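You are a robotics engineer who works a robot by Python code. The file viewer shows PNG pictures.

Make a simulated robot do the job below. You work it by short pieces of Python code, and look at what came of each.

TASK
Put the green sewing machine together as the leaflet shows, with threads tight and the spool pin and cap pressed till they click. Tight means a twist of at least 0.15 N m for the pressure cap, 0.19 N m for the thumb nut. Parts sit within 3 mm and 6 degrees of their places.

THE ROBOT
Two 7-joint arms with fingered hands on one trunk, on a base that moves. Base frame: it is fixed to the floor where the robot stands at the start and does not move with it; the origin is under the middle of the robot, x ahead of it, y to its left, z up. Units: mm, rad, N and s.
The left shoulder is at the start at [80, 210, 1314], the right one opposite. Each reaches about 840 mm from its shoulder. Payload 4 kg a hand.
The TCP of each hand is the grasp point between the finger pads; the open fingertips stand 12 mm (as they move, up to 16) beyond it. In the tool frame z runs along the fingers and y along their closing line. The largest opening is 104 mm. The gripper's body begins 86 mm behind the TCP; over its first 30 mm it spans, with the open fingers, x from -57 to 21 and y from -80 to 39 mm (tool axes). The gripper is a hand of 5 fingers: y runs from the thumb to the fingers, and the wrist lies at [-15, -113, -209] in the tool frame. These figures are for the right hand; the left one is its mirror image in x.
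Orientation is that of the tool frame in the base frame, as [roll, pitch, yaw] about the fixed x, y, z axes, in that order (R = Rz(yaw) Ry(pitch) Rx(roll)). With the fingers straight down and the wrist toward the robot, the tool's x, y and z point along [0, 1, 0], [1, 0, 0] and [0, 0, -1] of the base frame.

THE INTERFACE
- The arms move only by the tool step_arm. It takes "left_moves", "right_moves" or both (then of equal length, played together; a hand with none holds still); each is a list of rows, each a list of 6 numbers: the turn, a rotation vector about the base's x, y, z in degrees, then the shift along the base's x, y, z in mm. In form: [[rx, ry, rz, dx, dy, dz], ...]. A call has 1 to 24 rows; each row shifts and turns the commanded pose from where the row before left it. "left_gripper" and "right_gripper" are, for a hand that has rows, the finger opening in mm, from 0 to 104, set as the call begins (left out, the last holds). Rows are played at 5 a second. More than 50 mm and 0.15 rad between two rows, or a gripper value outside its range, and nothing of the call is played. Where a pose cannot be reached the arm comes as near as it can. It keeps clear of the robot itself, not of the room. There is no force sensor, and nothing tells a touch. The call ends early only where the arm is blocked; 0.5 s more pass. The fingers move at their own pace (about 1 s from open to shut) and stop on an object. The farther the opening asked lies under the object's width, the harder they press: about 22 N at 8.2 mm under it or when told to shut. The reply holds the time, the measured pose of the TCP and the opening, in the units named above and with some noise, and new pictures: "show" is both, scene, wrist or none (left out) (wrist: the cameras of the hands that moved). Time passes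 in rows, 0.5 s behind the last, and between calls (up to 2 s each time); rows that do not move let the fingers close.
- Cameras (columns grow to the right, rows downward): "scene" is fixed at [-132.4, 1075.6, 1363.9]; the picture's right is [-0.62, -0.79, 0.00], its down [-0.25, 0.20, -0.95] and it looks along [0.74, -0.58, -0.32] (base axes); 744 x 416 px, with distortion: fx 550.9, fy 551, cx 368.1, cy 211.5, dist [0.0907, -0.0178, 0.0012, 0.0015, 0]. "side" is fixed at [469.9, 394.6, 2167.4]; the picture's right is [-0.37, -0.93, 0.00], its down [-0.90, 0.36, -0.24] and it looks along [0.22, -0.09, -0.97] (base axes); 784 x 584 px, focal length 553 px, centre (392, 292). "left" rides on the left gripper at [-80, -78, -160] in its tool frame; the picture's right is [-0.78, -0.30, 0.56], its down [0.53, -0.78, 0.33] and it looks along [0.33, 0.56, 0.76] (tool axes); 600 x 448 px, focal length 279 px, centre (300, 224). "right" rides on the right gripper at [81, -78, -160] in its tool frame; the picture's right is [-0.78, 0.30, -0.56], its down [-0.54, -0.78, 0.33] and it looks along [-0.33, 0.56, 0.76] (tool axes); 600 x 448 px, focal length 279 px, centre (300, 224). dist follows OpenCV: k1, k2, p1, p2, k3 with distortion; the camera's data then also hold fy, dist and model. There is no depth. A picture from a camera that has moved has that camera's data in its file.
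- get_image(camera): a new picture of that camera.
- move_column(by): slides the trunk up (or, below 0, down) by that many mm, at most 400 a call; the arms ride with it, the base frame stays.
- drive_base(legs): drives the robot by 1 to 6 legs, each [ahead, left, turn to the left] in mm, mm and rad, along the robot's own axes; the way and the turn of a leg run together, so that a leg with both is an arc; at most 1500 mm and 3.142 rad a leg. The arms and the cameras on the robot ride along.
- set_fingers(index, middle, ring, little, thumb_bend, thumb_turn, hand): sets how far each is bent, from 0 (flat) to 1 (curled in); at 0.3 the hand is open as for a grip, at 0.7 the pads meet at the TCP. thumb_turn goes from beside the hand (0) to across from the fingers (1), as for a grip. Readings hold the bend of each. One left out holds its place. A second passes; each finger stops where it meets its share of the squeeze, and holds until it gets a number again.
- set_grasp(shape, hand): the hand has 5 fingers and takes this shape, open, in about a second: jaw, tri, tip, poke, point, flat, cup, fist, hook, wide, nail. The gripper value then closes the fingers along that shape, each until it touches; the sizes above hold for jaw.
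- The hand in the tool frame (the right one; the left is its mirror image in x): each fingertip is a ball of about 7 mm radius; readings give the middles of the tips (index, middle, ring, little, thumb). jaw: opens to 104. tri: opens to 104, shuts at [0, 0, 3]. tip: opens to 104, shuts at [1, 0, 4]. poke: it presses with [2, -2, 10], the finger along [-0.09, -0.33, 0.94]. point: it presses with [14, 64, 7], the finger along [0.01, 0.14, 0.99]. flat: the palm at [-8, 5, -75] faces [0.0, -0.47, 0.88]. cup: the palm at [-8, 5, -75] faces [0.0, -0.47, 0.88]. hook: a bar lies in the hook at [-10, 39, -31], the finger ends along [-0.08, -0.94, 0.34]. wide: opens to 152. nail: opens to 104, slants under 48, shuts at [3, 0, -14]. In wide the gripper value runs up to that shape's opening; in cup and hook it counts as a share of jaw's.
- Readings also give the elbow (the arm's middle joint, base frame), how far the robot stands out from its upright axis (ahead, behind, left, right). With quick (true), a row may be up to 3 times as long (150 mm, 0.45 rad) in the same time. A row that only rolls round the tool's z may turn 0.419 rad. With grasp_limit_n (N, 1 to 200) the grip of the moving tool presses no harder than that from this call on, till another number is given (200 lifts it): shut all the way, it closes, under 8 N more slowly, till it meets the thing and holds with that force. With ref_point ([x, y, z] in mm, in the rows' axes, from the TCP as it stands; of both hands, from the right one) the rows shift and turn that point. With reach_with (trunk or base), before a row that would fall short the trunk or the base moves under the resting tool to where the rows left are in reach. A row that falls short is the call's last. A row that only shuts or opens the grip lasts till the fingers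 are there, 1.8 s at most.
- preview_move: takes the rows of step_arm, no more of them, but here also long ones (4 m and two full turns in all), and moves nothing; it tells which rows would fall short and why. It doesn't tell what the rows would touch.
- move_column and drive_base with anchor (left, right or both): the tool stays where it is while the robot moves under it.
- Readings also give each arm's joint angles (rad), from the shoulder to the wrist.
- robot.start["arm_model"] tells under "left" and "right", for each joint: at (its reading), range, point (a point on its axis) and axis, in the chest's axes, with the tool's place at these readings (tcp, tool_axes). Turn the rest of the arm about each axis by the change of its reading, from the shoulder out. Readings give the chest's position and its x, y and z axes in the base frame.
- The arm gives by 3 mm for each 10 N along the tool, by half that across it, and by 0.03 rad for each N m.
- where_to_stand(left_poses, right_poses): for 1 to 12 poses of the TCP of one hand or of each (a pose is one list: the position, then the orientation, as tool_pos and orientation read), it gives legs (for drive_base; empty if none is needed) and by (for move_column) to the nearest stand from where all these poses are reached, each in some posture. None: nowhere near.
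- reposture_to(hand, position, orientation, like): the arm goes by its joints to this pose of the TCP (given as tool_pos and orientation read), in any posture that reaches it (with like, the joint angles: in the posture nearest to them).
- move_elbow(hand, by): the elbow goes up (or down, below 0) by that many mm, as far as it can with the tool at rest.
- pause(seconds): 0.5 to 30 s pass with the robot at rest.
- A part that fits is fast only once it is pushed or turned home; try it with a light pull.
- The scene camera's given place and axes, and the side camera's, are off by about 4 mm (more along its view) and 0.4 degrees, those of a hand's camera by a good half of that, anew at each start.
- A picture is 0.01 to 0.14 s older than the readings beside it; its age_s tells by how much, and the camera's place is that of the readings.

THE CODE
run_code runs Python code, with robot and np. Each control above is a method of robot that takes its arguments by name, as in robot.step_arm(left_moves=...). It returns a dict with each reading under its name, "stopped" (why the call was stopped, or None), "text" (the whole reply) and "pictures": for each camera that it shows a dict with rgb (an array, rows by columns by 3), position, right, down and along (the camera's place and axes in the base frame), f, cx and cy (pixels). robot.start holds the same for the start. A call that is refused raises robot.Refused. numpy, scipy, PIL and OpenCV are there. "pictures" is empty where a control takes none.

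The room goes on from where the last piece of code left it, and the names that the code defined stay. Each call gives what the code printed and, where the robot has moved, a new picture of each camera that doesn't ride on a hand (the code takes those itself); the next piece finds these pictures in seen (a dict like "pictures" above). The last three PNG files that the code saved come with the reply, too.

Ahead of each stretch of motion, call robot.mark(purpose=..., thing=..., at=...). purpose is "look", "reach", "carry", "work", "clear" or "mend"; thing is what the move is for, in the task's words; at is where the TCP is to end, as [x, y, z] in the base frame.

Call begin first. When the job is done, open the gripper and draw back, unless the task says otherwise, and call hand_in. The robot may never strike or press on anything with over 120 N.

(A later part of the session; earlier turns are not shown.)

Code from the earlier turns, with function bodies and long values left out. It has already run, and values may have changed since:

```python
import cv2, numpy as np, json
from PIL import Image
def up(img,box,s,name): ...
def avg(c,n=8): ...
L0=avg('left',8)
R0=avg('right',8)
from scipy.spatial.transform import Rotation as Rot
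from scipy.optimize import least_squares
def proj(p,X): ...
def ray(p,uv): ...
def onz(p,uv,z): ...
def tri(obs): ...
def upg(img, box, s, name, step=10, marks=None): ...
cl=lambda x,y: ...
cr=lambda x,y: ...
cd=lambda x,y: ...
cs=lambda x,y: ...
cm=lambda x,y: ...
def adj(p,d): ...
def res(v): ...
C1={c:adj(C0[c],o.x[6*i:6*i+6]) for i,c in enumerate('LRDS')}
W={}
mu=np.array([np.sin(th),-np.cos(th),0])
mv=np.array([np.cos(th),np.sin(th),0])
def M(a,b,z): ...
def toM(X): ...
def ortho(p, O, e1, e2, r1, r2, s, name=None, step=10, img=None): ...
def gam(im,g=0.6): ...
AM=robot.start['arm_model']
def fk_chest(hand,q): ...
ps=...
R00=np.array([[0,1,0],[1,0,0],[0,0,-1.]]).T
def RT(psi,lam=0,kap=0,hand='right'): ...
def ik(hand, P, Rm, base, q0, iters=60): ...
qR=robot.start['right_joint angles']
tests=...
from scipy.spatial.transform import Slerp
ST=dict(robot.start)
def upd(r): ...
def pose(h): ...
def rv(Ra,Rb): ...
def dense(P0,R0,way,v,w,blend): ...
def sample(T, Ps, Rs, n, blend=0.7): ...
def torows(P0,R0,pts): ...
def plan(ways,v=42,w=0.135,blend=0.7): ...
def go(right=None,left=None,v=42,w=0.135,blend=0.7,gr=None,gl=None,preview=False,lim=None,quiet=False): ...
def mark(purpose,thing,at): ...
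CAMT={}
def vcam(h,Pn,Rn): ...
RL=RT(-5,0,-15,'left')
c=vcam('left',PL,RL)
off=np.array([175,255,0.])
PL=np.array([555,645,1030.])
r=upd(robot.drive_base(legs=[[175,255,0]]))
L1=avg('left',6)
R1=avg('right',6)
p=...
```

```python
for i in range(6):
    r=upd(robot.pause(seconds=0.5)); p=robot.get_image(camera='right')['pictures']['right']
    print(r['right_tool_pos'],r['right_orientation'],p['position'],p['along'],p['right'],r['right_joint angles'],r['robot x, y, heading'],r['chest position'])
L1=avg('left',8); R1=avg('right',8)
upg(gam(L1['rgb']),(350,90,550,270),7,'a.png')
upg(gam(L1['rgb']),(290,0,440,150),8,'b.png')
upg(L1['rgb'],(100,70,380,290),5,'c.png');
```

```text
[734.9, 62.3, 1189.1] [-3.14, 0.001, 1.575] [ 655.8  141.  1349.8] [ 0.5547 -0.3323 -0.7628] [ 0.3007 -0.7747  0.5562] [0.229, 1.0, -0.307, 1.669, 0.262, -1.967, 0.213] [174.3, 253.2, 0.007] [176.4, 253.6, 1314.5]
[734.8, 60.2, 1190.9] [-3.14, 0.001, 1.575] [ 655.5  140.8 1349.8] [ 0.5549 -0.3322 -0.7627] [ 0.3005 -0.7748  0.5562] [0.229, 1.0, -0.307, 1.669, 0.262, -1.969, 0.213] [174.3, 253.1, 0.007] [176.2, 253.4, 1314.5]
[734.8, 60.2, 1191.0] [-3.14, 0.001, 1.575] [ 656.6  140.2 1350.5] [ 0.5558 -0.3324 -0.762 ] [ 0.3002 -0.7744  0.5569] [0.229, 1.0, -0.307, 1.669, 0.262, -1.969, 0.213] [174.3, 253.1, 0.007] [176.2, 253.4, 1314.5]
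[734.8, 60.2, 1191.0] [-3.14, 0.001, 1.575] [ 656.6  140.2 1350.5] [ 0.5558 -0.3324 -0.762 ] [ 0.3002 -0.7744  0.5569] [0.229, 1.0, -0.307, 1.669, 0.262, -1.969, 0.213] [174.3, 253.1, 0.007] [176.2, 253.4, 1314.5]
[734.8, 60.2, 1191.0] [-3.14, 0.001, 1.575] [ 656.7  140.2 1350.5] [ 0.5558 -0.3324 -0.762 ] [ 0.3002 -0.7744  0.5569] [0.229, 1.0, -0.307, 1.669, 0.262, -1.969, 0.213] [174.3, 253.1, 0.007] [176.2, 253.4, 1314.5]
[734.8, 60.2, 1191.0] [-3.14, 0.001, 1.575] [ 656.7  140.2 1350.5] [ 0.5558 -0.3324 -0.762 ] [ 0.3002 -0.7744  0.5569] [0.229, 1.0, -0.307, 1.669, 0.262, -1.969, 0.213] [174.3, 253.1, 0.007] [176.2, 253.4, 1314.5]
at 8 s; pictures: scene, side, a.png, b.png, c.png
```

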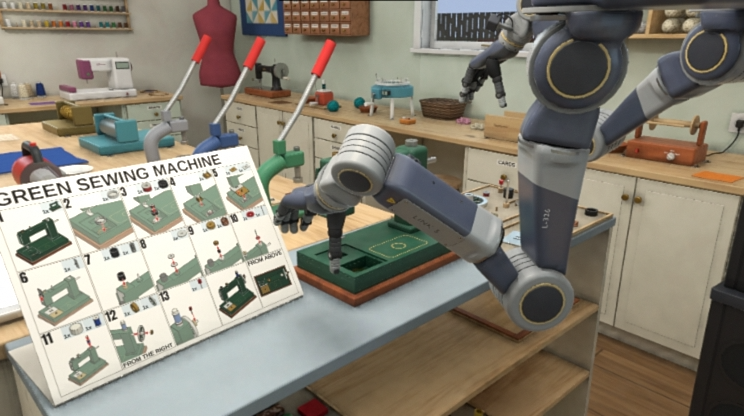

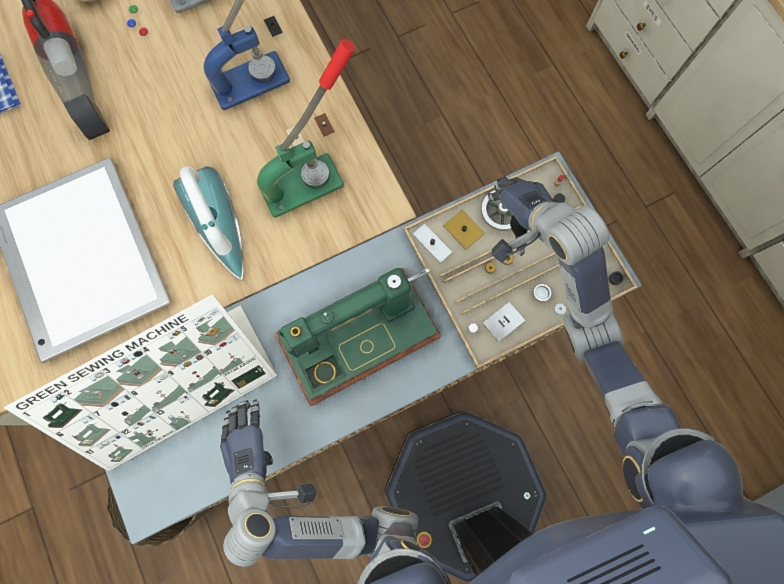

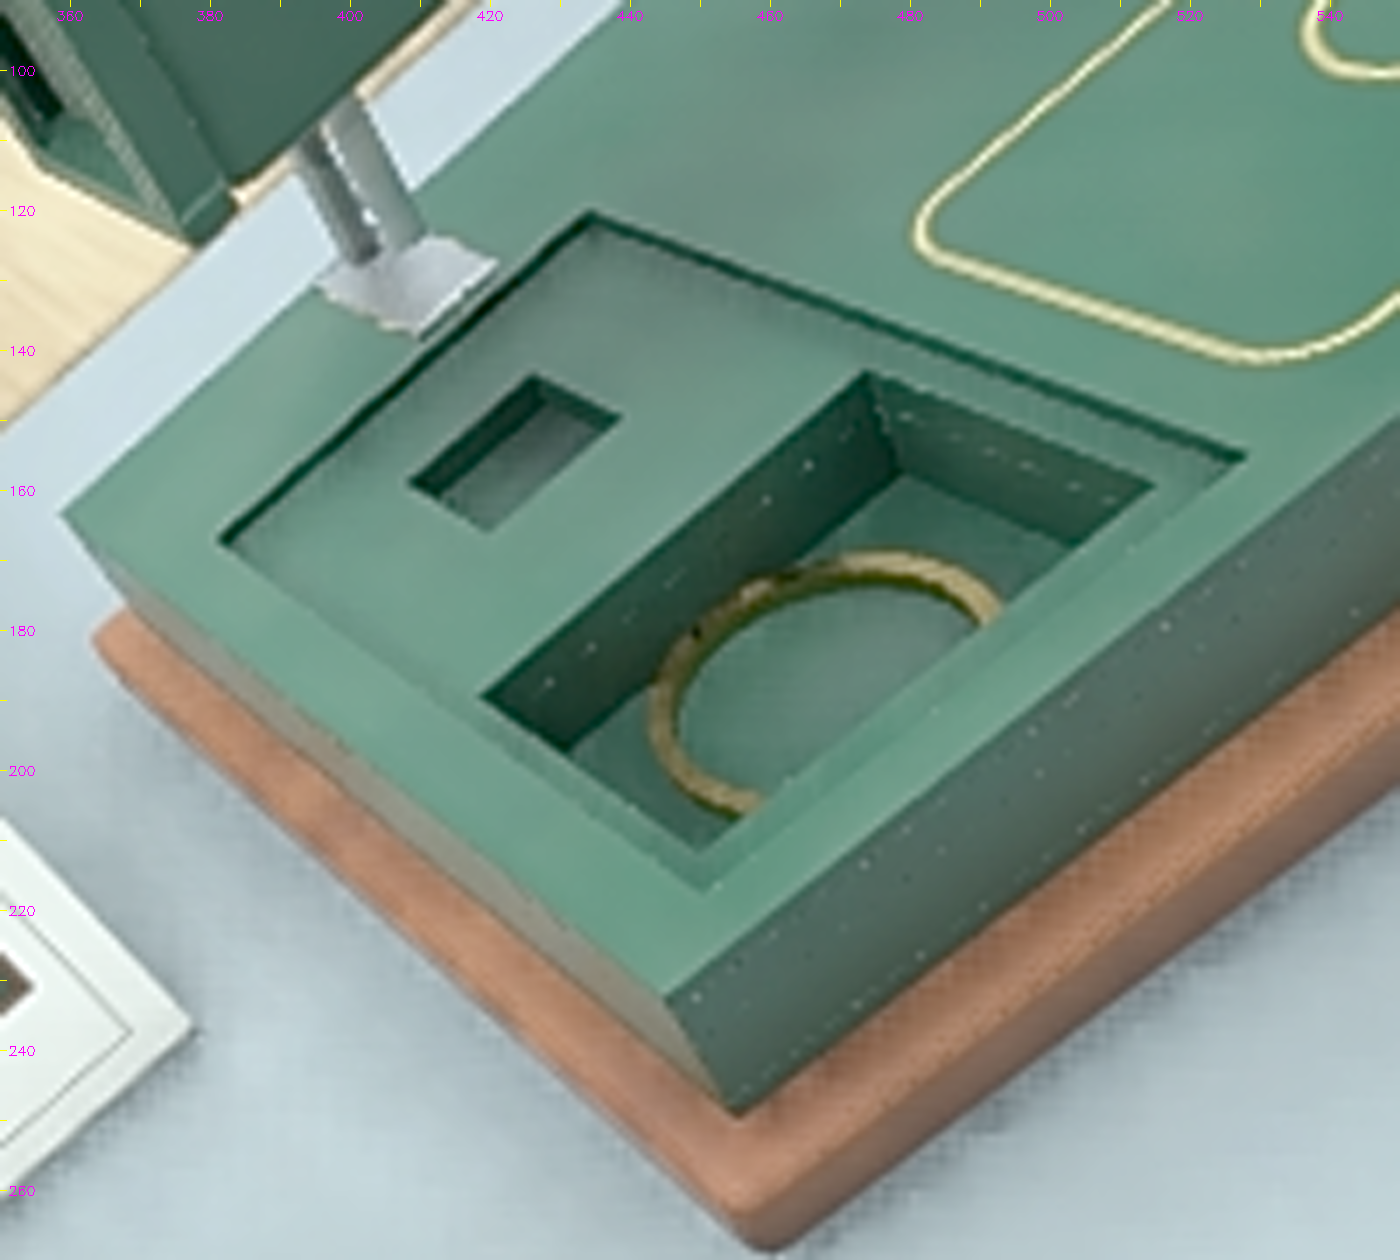

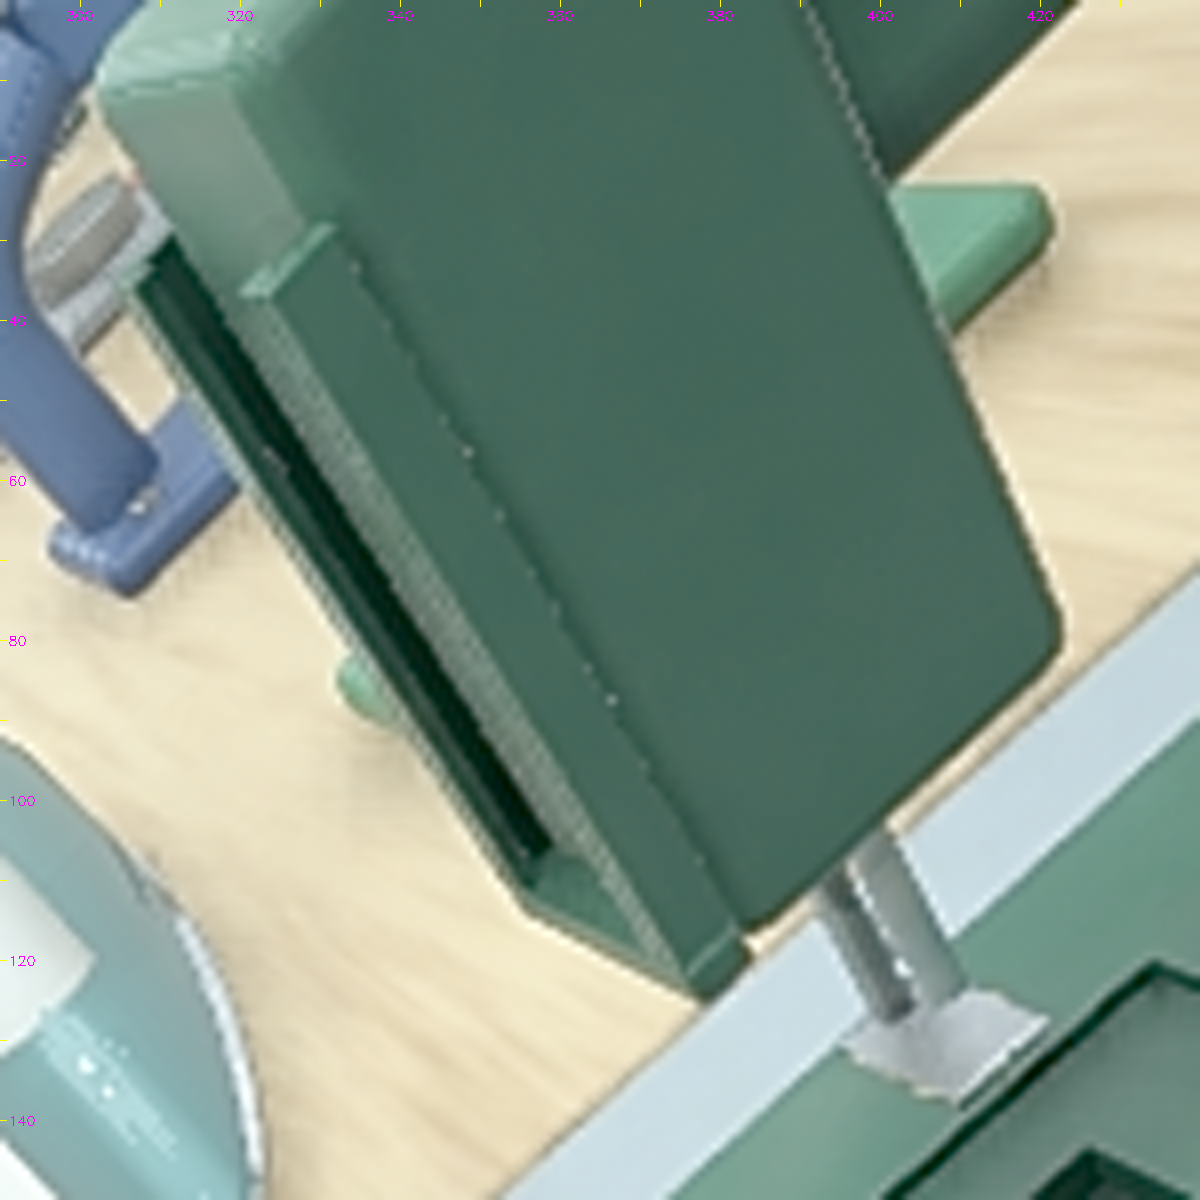

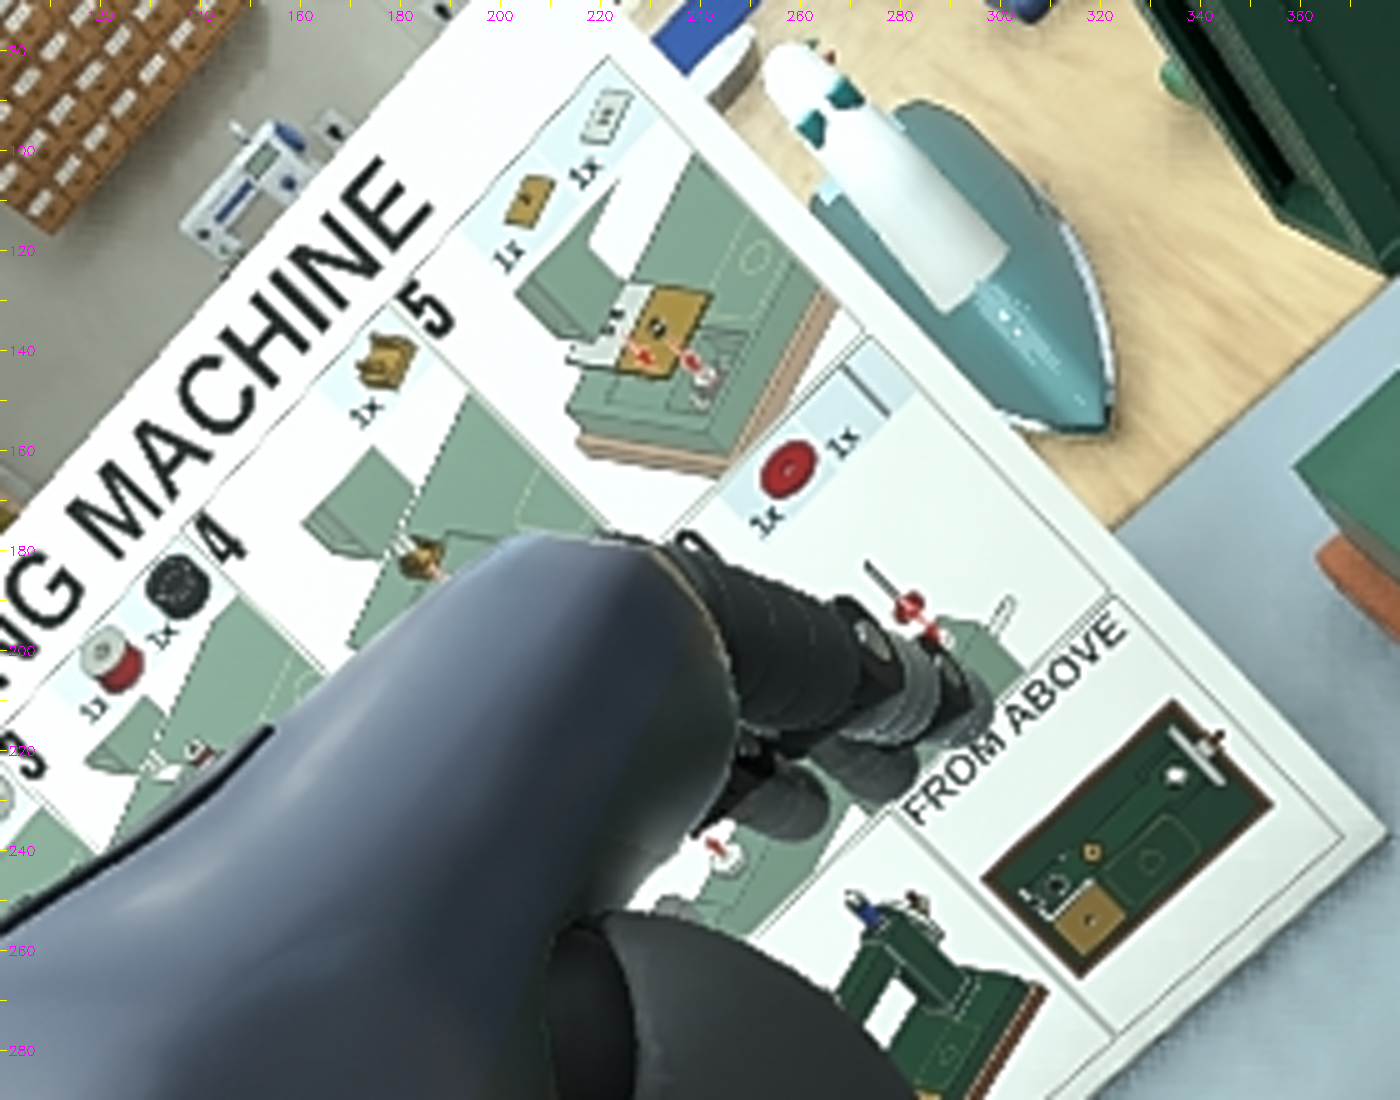

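```python
c7=lambda x,y:(350+x/7,90+y/7)
for n,uv,z in [('bedFL',(664,1000),930.5),('bedBL',(61,513),930.5),('rBL',(219,541),930.5),('rBR',(591,210),930.5),('rFR',(1247,455),930.5),('rFL',(705,892),930.5),
 ('pBL',(481,696),927.5),('pBR',(866,370),927.5),('pFR',(1156,485),927.5),('pFL',(700,851),927.5),('pBRb',(898,470),905),('pBLb',(567,753),905),
 ('kBL',(409,482),927.5),('kBR',(533,374),927.5),('kFR',(622,417),927.5),('kFL',(487,531),927.5),('kBRb',(545,403),921),('kBLb',(434,500),921),
 ('f1',(318,288),967),('f2',(421,337),967),('f3',(498,263),967),('f4',(447,237),967)]:
    print(n,toM(onz(L1,c7(*uv),z)).round(1))
i1=ortho(L1,M(0,0,927.5),mu,mv,(-10,110),(-10,150),6,img=gam(L1['rgb']))
i2=ortho(L1,M(0,0,908),mu,mv,(-10,110),(-10,150),6,img=gam(L1['rgb']))
Image.fromarray(np.hstack([i1,i2])).save('a.png')
i1=ortho(R1,np.array([0,0,896.]),np.array([0,-1,0.]),np.array([1,0,0.]),(-10,100),(570,680),6)
i2=ortho(C1['L'],np.array([0,0,896.]),np.array([0,-1,0.]),np.array([1,0,0.]),(-10,100),(570,680),6)
Image.fromarray(np.hstack([i1,i2])).save('b.png')
```

```text
bedFL [-2.000e+00  8.000e-01  9.305e+02]
bedBL [ -1.9 171.  930.5]
rBL [ 11.9 131.8 930.5]
rBR [ 95.2 132.4 930.5]
rFR [ 95.1  10.3 930.5]
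rFL [ 12.3   9.7 930.5]
pBL [ 17.1  64.7 927.5]
pBR [ 88.6  65.2 927.5]
pFR [ 88.8  17.4 927.5]
pFL [ 17.1  17.4 927.5]
pBRb [ 88.5  65.5 905. ]
pBLb [ 23.8  64.  905. ]
kBL [ 39.7 113.3 927.5]
kBR [ 66.1 113.4 927.5]
kFR [ 66.2  91.4 927.5]
kFL [ 39.4  91.6 927.5]
kBRb [ 65.6 112.9 921. ]
kBLb [ 41.7 112.8 921. ]
f1 [ 44.4 119.5 967. ]
f2 [ 44.8  92.3 967. ]
f3 [ 60.1  93.3 967. ]
f4 [ 60.7 106.6 967. ]
at 8 s; pictures: a.png, b.png
```

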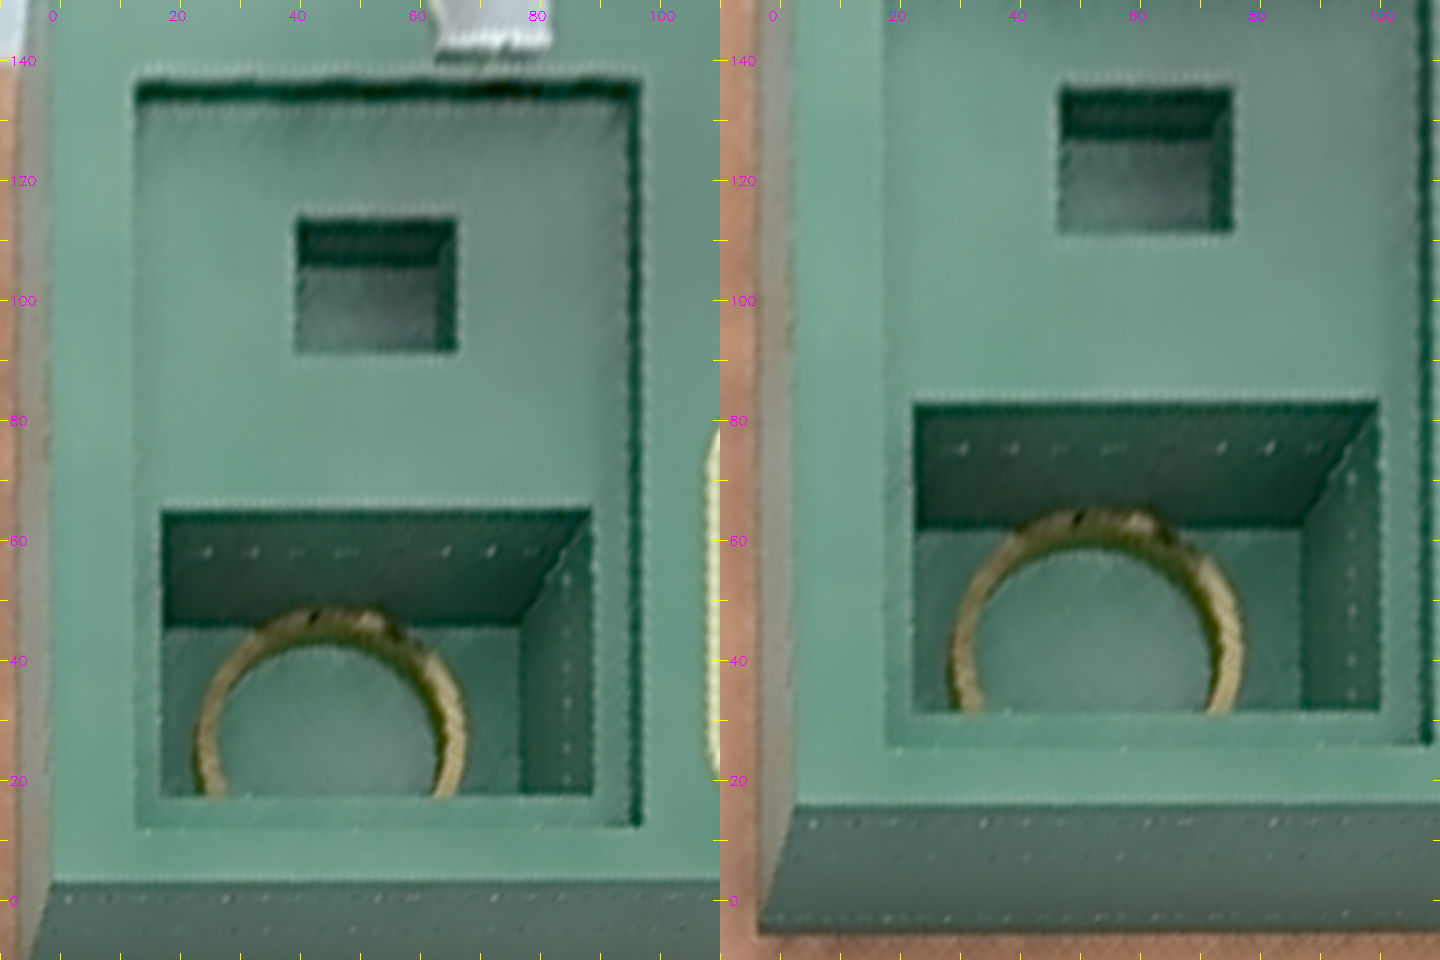

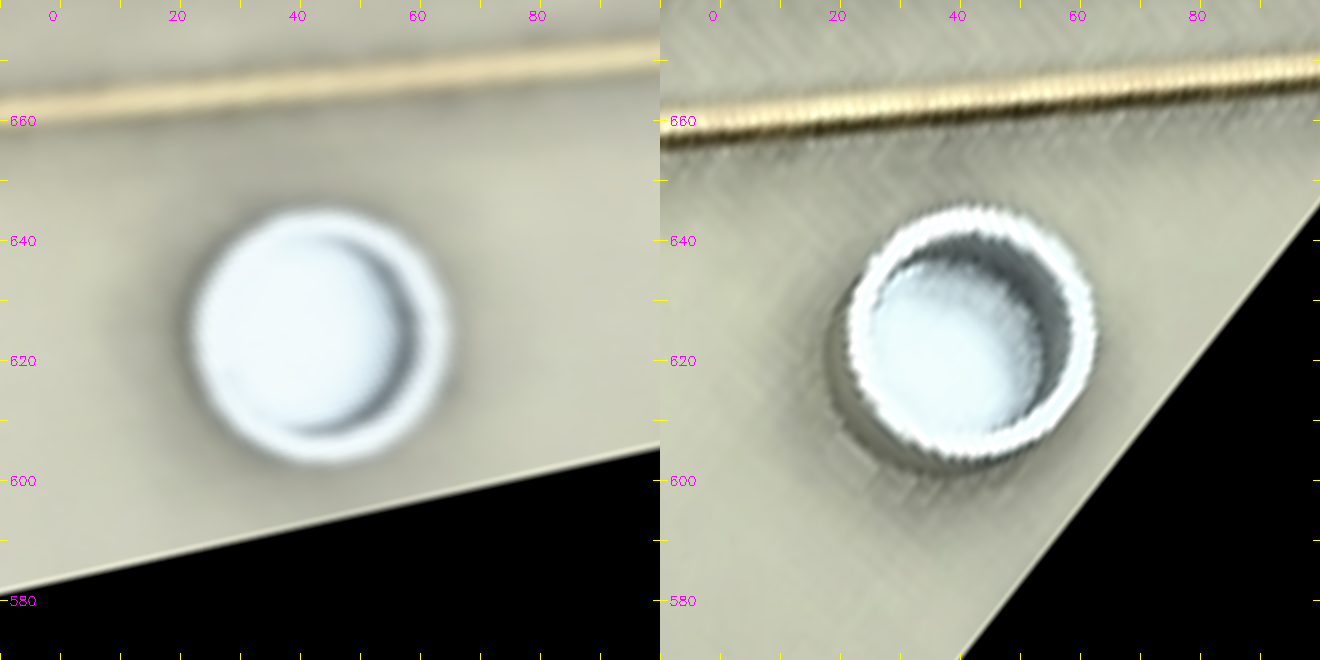

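```python
def tips(h='right'): return np.array(ST[h+'_fingertips'])
Rh=RT(15,30); PH=np.array([624.2,-42.5,893.])
mark('reach','hook',PH)
r=upd(robot.set_grasp(shape='tip',hand='right')); print(r['right_fingertips'],r['right_finger_gap'],r['right_bend'])
go(right=[(PH+[0,0,45],Rh)],gr=54)
print(tips(),ST['right_bend'])
R2=avg('right',6); 
Pn,Rn=pose('right'); print(Rn.T@(R2['position']-Pn))
upg(R2['rgb'],(150,100,450,400),4,'a.png',marks=proj(R2,Pn+tips()@Rn.T))
S2=avg('scene',4); upg(S2['rgb'],(480,110,620,260),8,'b.png');
```

```text
[[1.3, 58.0, 2.7], [-8.7, -4.6, -44.8], [-25.0, -7.2, -53.6], [-37.7, -10.2, -56.6], [-0.1, -58.8, 1.6]] 103.1 [0.31, 0.92, 0.93, 0.92, 0.3, 0.97]
right n 9 at [623.8 -41.3 937.2] err [-0.4  1.2 -0.8] [-0.16  0.29  0.06] gap 54.3 q [ 0.65 -0.1  -0.51  1.96 -0.18 -1.08 -0.59] elb [ 210.   67. 1019.]
[[  1.3  34.7   4.2]
 [ -9.2  -4.1 -46.9]
 [-25.3  -7.4 -54.7]
 [-36.6  -7.7 -61.4]
 [ -0.3 -35.4   3.8]] [0.49, 0.93, 0.95, 0.96, 0.49, 1.0]
[  80.75056925  -78.79496795 -159.62430451]
at 12 s; pictures: scene, side, a.png, b.png
```

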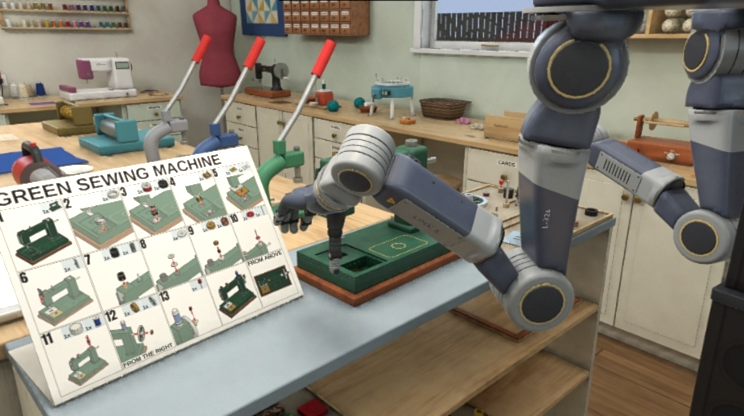

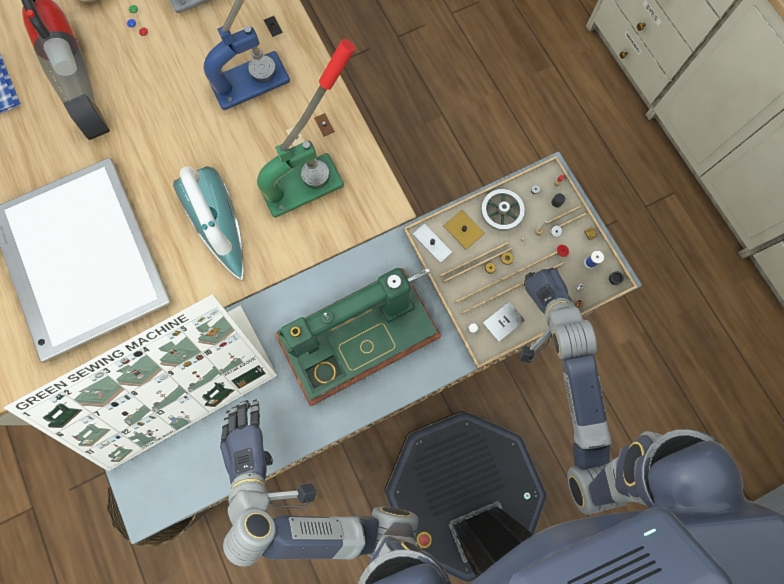

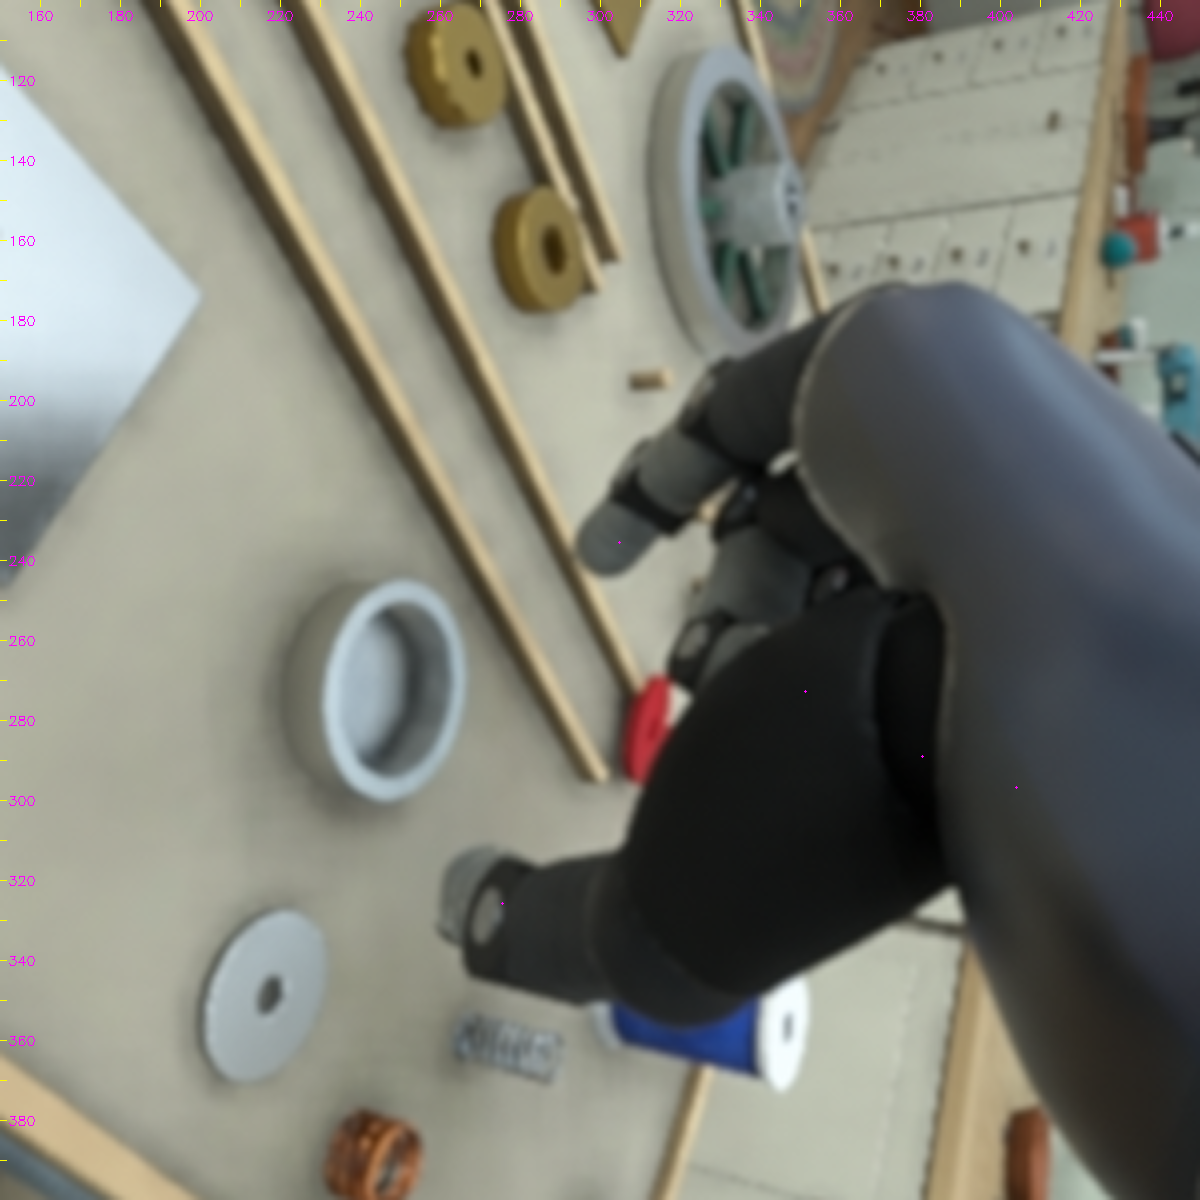

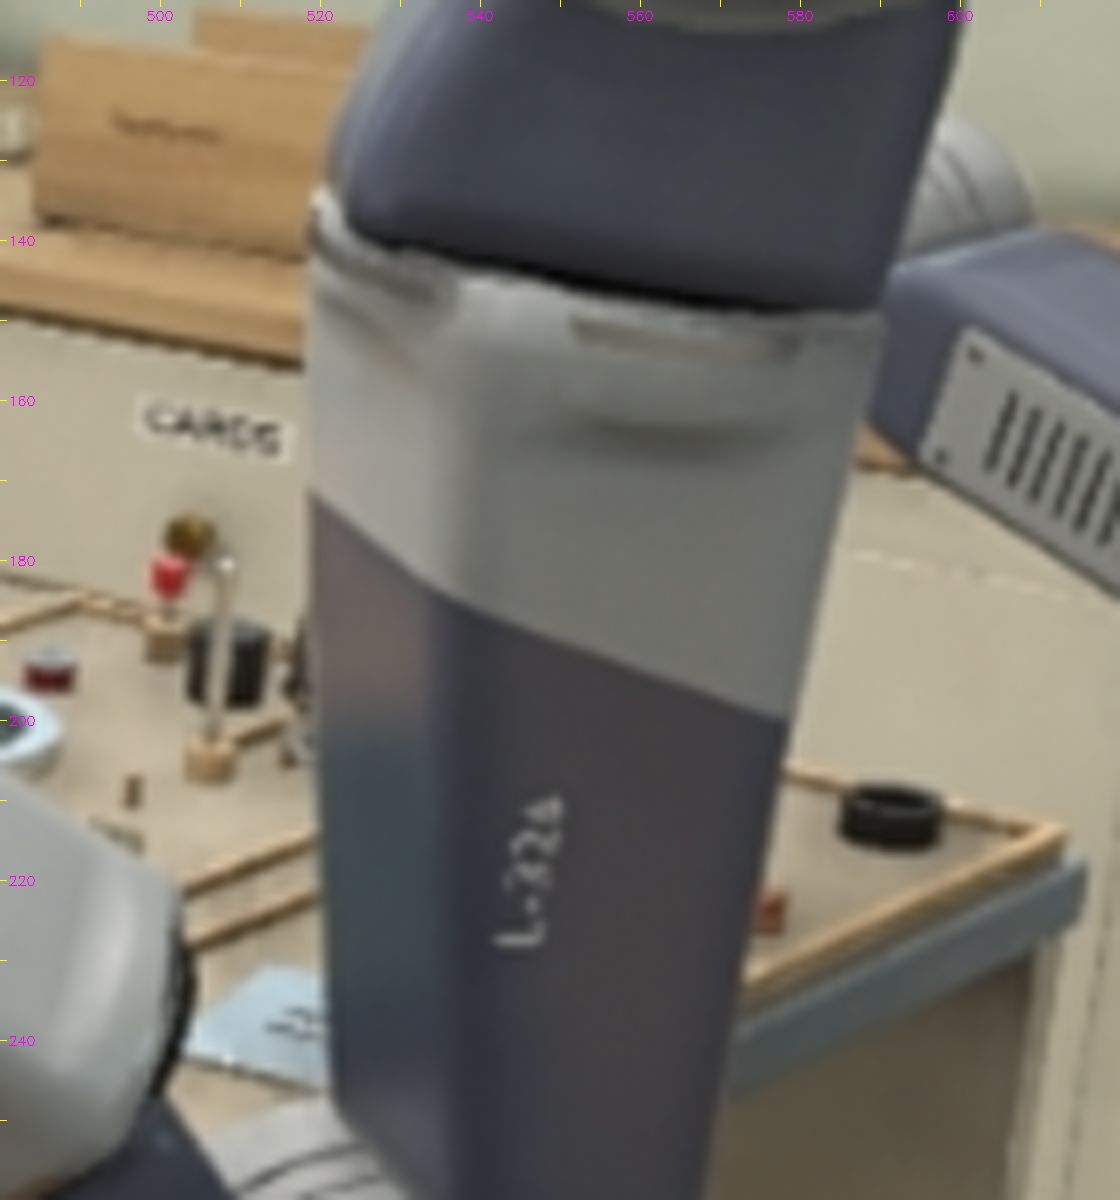

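```python
from scipy.ndimage import map_coordinates, gaussian_filter
def fimg(p):
    if 'g' not in p:
        f=p['f32'] if 'f32' in p else p['rgb'].astype(np.float32)
        p['g']=gaussian_filter(255*(np.clip(f,0,255)/255.)**0.8,(0.5,0.5,0))
    return p['g']
def findedge(p,X,Tn,sr=3.0,pol=0,minc=3):
    # X points, Tn tangents; returns measured image points, normals, ok
    u=proj(p,X); t=proj(p,X+0.05*Tn)-u; t/=np.linalg.norm(t,axis=1)[:,None]+1e-12; n=np.stack([t[:,1],-t[:,0]],1)
    s=np.arange(-sr-0.75,sr+0.76,0.25); g=fimg(p); prof=0
    for o in (-0.7,0,0.7):
        q=u[:,None,:]+s[None,:,None]*n[:,None,:]+o*t[:,None,:]-0.5
        prof=prof+np.stack([map_coordinates(g[...,c],[q[...,1],q[...,0]],order=1,mode='nearest') for c in range(3)],-1)/3
    d=(prof[:,4:]-prof[:,:-4]); ss=s[2:-2]
    mag=np.linalg.norm(d,axis=2)/1.732
    if pol: mag=mag*(np.sign(d.sum(2))==pol)
    sc=mag*np.exp(-0.5*(ss/(sr*1.0))**2)[None]
    k=sc.argmax(1); off=np.zeros(len(X)); ok=np.ones(len(X),bool)
    for i in range(len(X)):
        j=k[i]
        while 0<j<len(ss)-1 and (mag[i,j+1]>mag[i,j] or mag[i,j-1]>mag[i,j]): j+=1 if mag[i,j+1]>mag[i,j] else -1
        if j<=0 or j>=len(ss)-1 or mag[i,j]<minc: ok[i]=False; continue
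        lo,hi=max(j-3,0),min(j+4,len(ss)); wv=np.clip(mag[i,lo:hi]-0.6*mag[i,j],0,None); off[i]=(wv*ss[lo:hi]).sum()/wv.sum()
    H,Wd=g.shape[:2]; ok&=(u[:,0]>3)&(u[:,0]<Wd-3)&(u[:,1]>3)&(u[:,1]<H-3)
    return u+off[:,None]*n,n,ok
def basis(nv):
    nv=np.asarray(nv,float); nv=nv/np.linalg.norm(nv); e1=np.array([1.,0,0]) if abs(nv[0])<0.9 else np.array([0,1.,0]); e1=e1-nv*(e1@nv); e1/=np.linalg.norm(e1)
    return e1,np.cross(nv,e1),nv
def circ(c,r,nv=(0,0,1),a0=0,a1=360,n=48):
    e1,e2,_=basis(nv); a=np.radians(np.linspace(a0,a1,n,endpoint=(a1-a0)<360))[:,None]
    return np.asarray(c)+r*(np.cos(a)*e1+np.sin(a)*e2), -np.sin(a)*e1+np.cos(a)*e2
def seg(A,B,n=14,m=0.08):
    A,B=np.asarray(A,float),np.asarray(B,float); t=np.linspace(m,1-m,n)[:,None]
    return A+t*(B-A),np.tile((B-A)/np.linalg.norm(B-A),(n,1))
def cat(L): return np.vstack([x[0] for x in L]),np.vstack([x[1] for x in L])
def fit(model,x0,sig,srs=(4,2.5,1.5,1.2),sp=0.35,verbose=True):
    # model(x) -> list of (cam,(X,T)[,pol]); prior x0 +- sig
    x0=np.array(x0,float); sig=np.array(sig,float); x=x0.copy()
    for sr in srs:
        ms=[findedge(m[0],*m[1],sr=sr,pol=m[2] if len(m)>2 else 0) for m in model(x)]
        def f(z):
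            xx=x0+z*sig
            return np.concatenate([(((proj(m[0],m[1][0])-e[0])*e[1]).sum(1)/sp)[e[2]] for m,e in zip(model(xx),ms)])
        def full(z):
            r=f(z); c=max(1.0,sr/sp/2.5)
            return np.r_[np.sign(r)*c*np.sqrt(np.log1p((r/c)**2)),z]
        o=least_squares(full,(x-x0)/sig); x=x0+o.x*sig
    r=f(o.x)*sp; cov=np.linalg.inv(o.jac.T@o.jac); sd=np.sqrt(np.diag(cov))*sig
    if verbose: print('fit',np.round(x,2),'sd',np.round(sd,2),'n',len(r),'med',np.median(np.abs(r)).round(2))
    return x
def show(p,curves,box=None,s=6,name='a.png',g=1.0,pad=25):
    U=[proj(p,c[0] if isinstance(c,tuple) else c) for c in curves]; A=np.vstack(U); H,Wd=p['rgb'].shape[:2]
    if box is None: box=(int(max(0,A[:,0].min()-pad)),int(max(0,A[:,1].min()-pad)),int(min(Wd,A[:,0].max()+pad)),int(min(H,A[:,1].max()+pad)))
    return upg(gam(p['rgb'],g),box,s,name,marks=A)
def side(ims,name):
    h=max(i.shape[0] for i in ims); Image.fromarray(np.hstack([np.pad(i,((0,h-i.shape[0]),(0,6),(0,0))) for i in ims])).save(name)
for nm,p in [('L0',L0),('R0',R0),('R1',R1),('R2',R2)]:
    print(nm,end=' '); x=fit(lambda x:[(p,circ([x[0],x[1],896],x[2]))],[624,-42.5,20.5],[5,5,1])
for c,r0,z in [('disc2',14,887.5)]:
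  for nm,p in [('R0',R0),('R2',R2)]:
    print(c,nm,end=' '); x=fit(lambda x:[(p,circ([x[0],x[1],z],x[2]))],[W[c][0],W[c][1],r0],[5,5,2])
show(R2,[circ([624,-42.5,896],20.5),circ([624,-42.5,885],20.5),circ(W['disc2'],14),circ(W['nut'],12),circ(W['collar'],14),circ(W['hub'],13),np.array([W[k] for k in ['np1','np2','peg','spool','pspring','tspring','felt','sp2','sp3']])],box=(150,90,400,410),s=4);
```

```text
L0 fit [621.63 -41.59  18.63] sd [0.11 0.15 0.09] n 41 med 0.26
R0 fit [622.48 -42.04  18.79] sd [0.13 0.15 0.09] n 42 med 0.19
R1 fit [624.33 -40.94  18.62] sd [0.16 0.12 0.09] n 41 med 0.23
R2 fit [622.83 -40.92  18.52] sd [0.13 0.11 0.08] n 35 med 0.28
disc2 R0 fit [574.59 -66.72  13.92] sd [0.09 0.09 0.07] n 48 med 0.02
disc2 R2 fit [573.79 -67.97  13.72] sd [0.06 0.07 0.04] n 48 med 0.13
at 12 s; pictures: a.png
```

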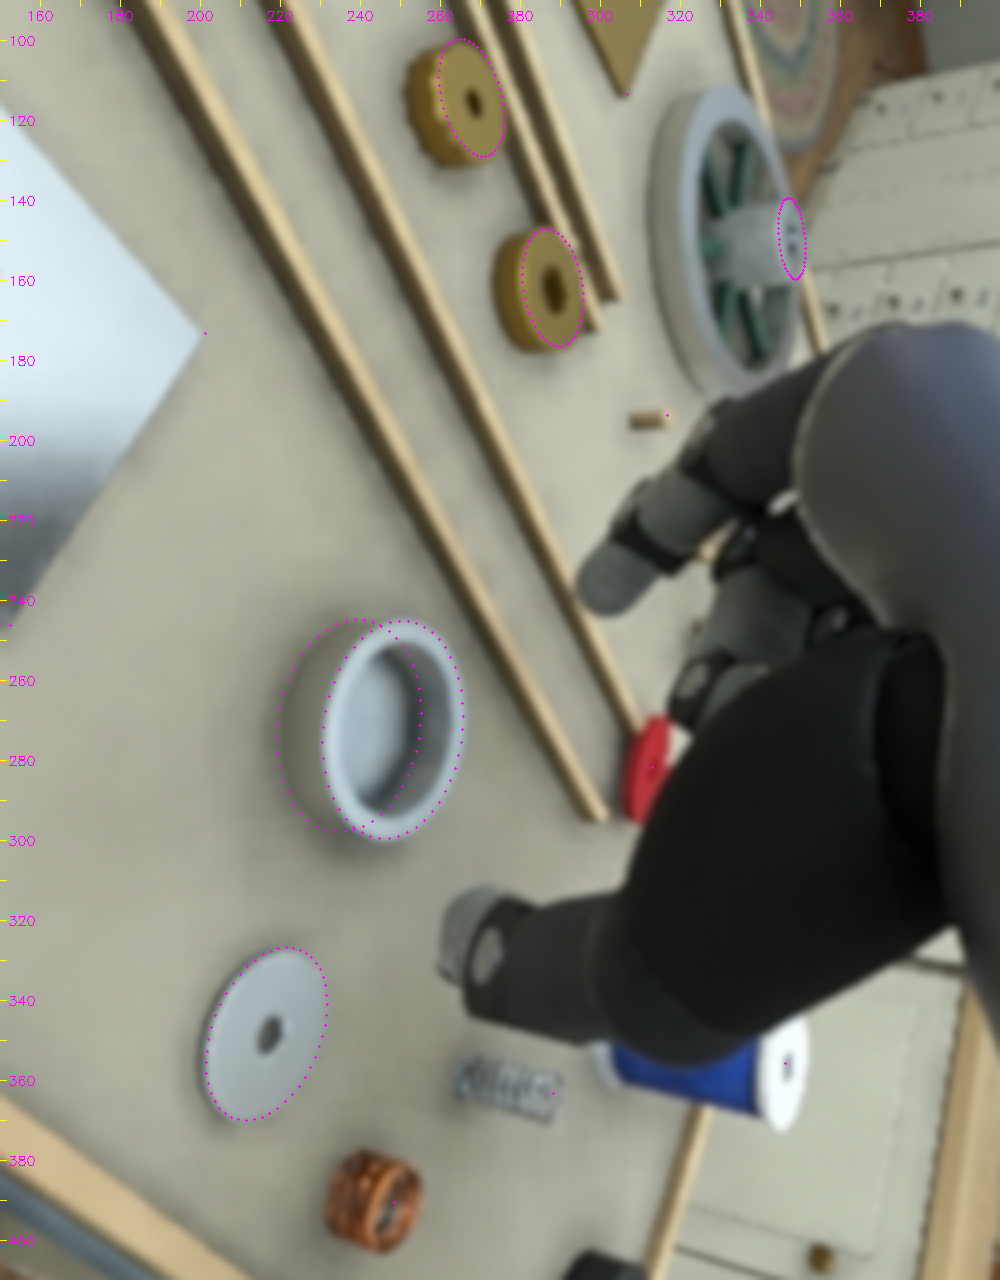

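```python
A=np.array([[-0.7761,0.2976,-0.5560],[-0.5357,-0.7763,0.3322],[-0.3327,0.5557,0.7619]]).T
U_,_,V_=np.linalg.svd(A); A=U_@V_
CAMT['right']=(np.array([80.5,-78.3,-160]),A); Mx=np.diag([-1,1,1.])
CAMT['left']=(Mx@CAMT['right'][0],Mx@A@Mx)
def campose(h,p):
    c,A=CAMT[h]; Rc=np.array([p['right'],p['down'],p['along']]).T; U_,_,V_=np.linalg.svd(Rc); Rn=U_@V_@A.T
    return p['position']-Rn@c,Rn
def rawpose(h): return np.array(ST[h+'_tool_pos'],float),Rot.from_euler('xyz',ST[h+'_orientation']).as_matrix()
def pose(h):
    Pn,Rn=campose(h,robot.get_image(camera=h)['pictures'][h]); return Pn.round(2),Rn
for h in ('left','right'): print(pose(h)[0],rawpose(h)[0],np.degrees(rv(pose(h)[1],rawpose(h)[1])).round(2))
def grip(g,h='right',lim=None,n=1):
    kw={h+'_moves':[[0]*6]*n,h+'_gripper':g}
    if lim is not None: kw['grasp_limit_n']=lim
    r=upd(robot.step_arm(**kw)); print('gap',r[h+'_finger_gap'],'tips',r[h+'_fingertips'][0],r[h+'_fingertips'][4],'pos',pose(h)[0]); return r
def look(h='right',box=(220,200,360,350),s=7,name='a.png',g=0.8,marks=None,n=4):
    p=avg(h,n); p['tool']=campose(h,p); p['tips']=tips(h)
    upg(gam(p['rgb'],g),box,s,name,marks=None if marks is None else proj(p,marks)); return p
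G=np.array([0.5,-0.3,4])
PH=np.array([623.8,-42.3,894.])
mark('reach','hook',PH-Rh@G)
go(right=[(PH-Rh@G,Rh)],v=18)
p=look(name='a.png')
grip(0,lim=9)
p=look(name='b.png')
```

```text
[ 550.72  645.01 1032.72] [ 551.   644.  1031.9] [ 0.14 -0.1  -0.17]
[623.54 -41.56 937.22] [623.8 -41.3 937.2] [-0.03  0.26  0.1 ]
right n 4 at [623.71 -41.12 897.51] err [ 0.  -0.4 -0.2] [-0.08 -0.03  0.13] gap 52.3 q [ 0.65 -0.14 -0.48  1.86 -0.19 -0.94 -0.59] elb [ 202.   71. 1023.]
gap 43.3 tips [0.4, 28.1, 4.2] [-0.8, -29.8, 2.4] pos [624.67 -41.   898.8 ]
at 14 s; pictures: scene, side, a.png, b.png
```

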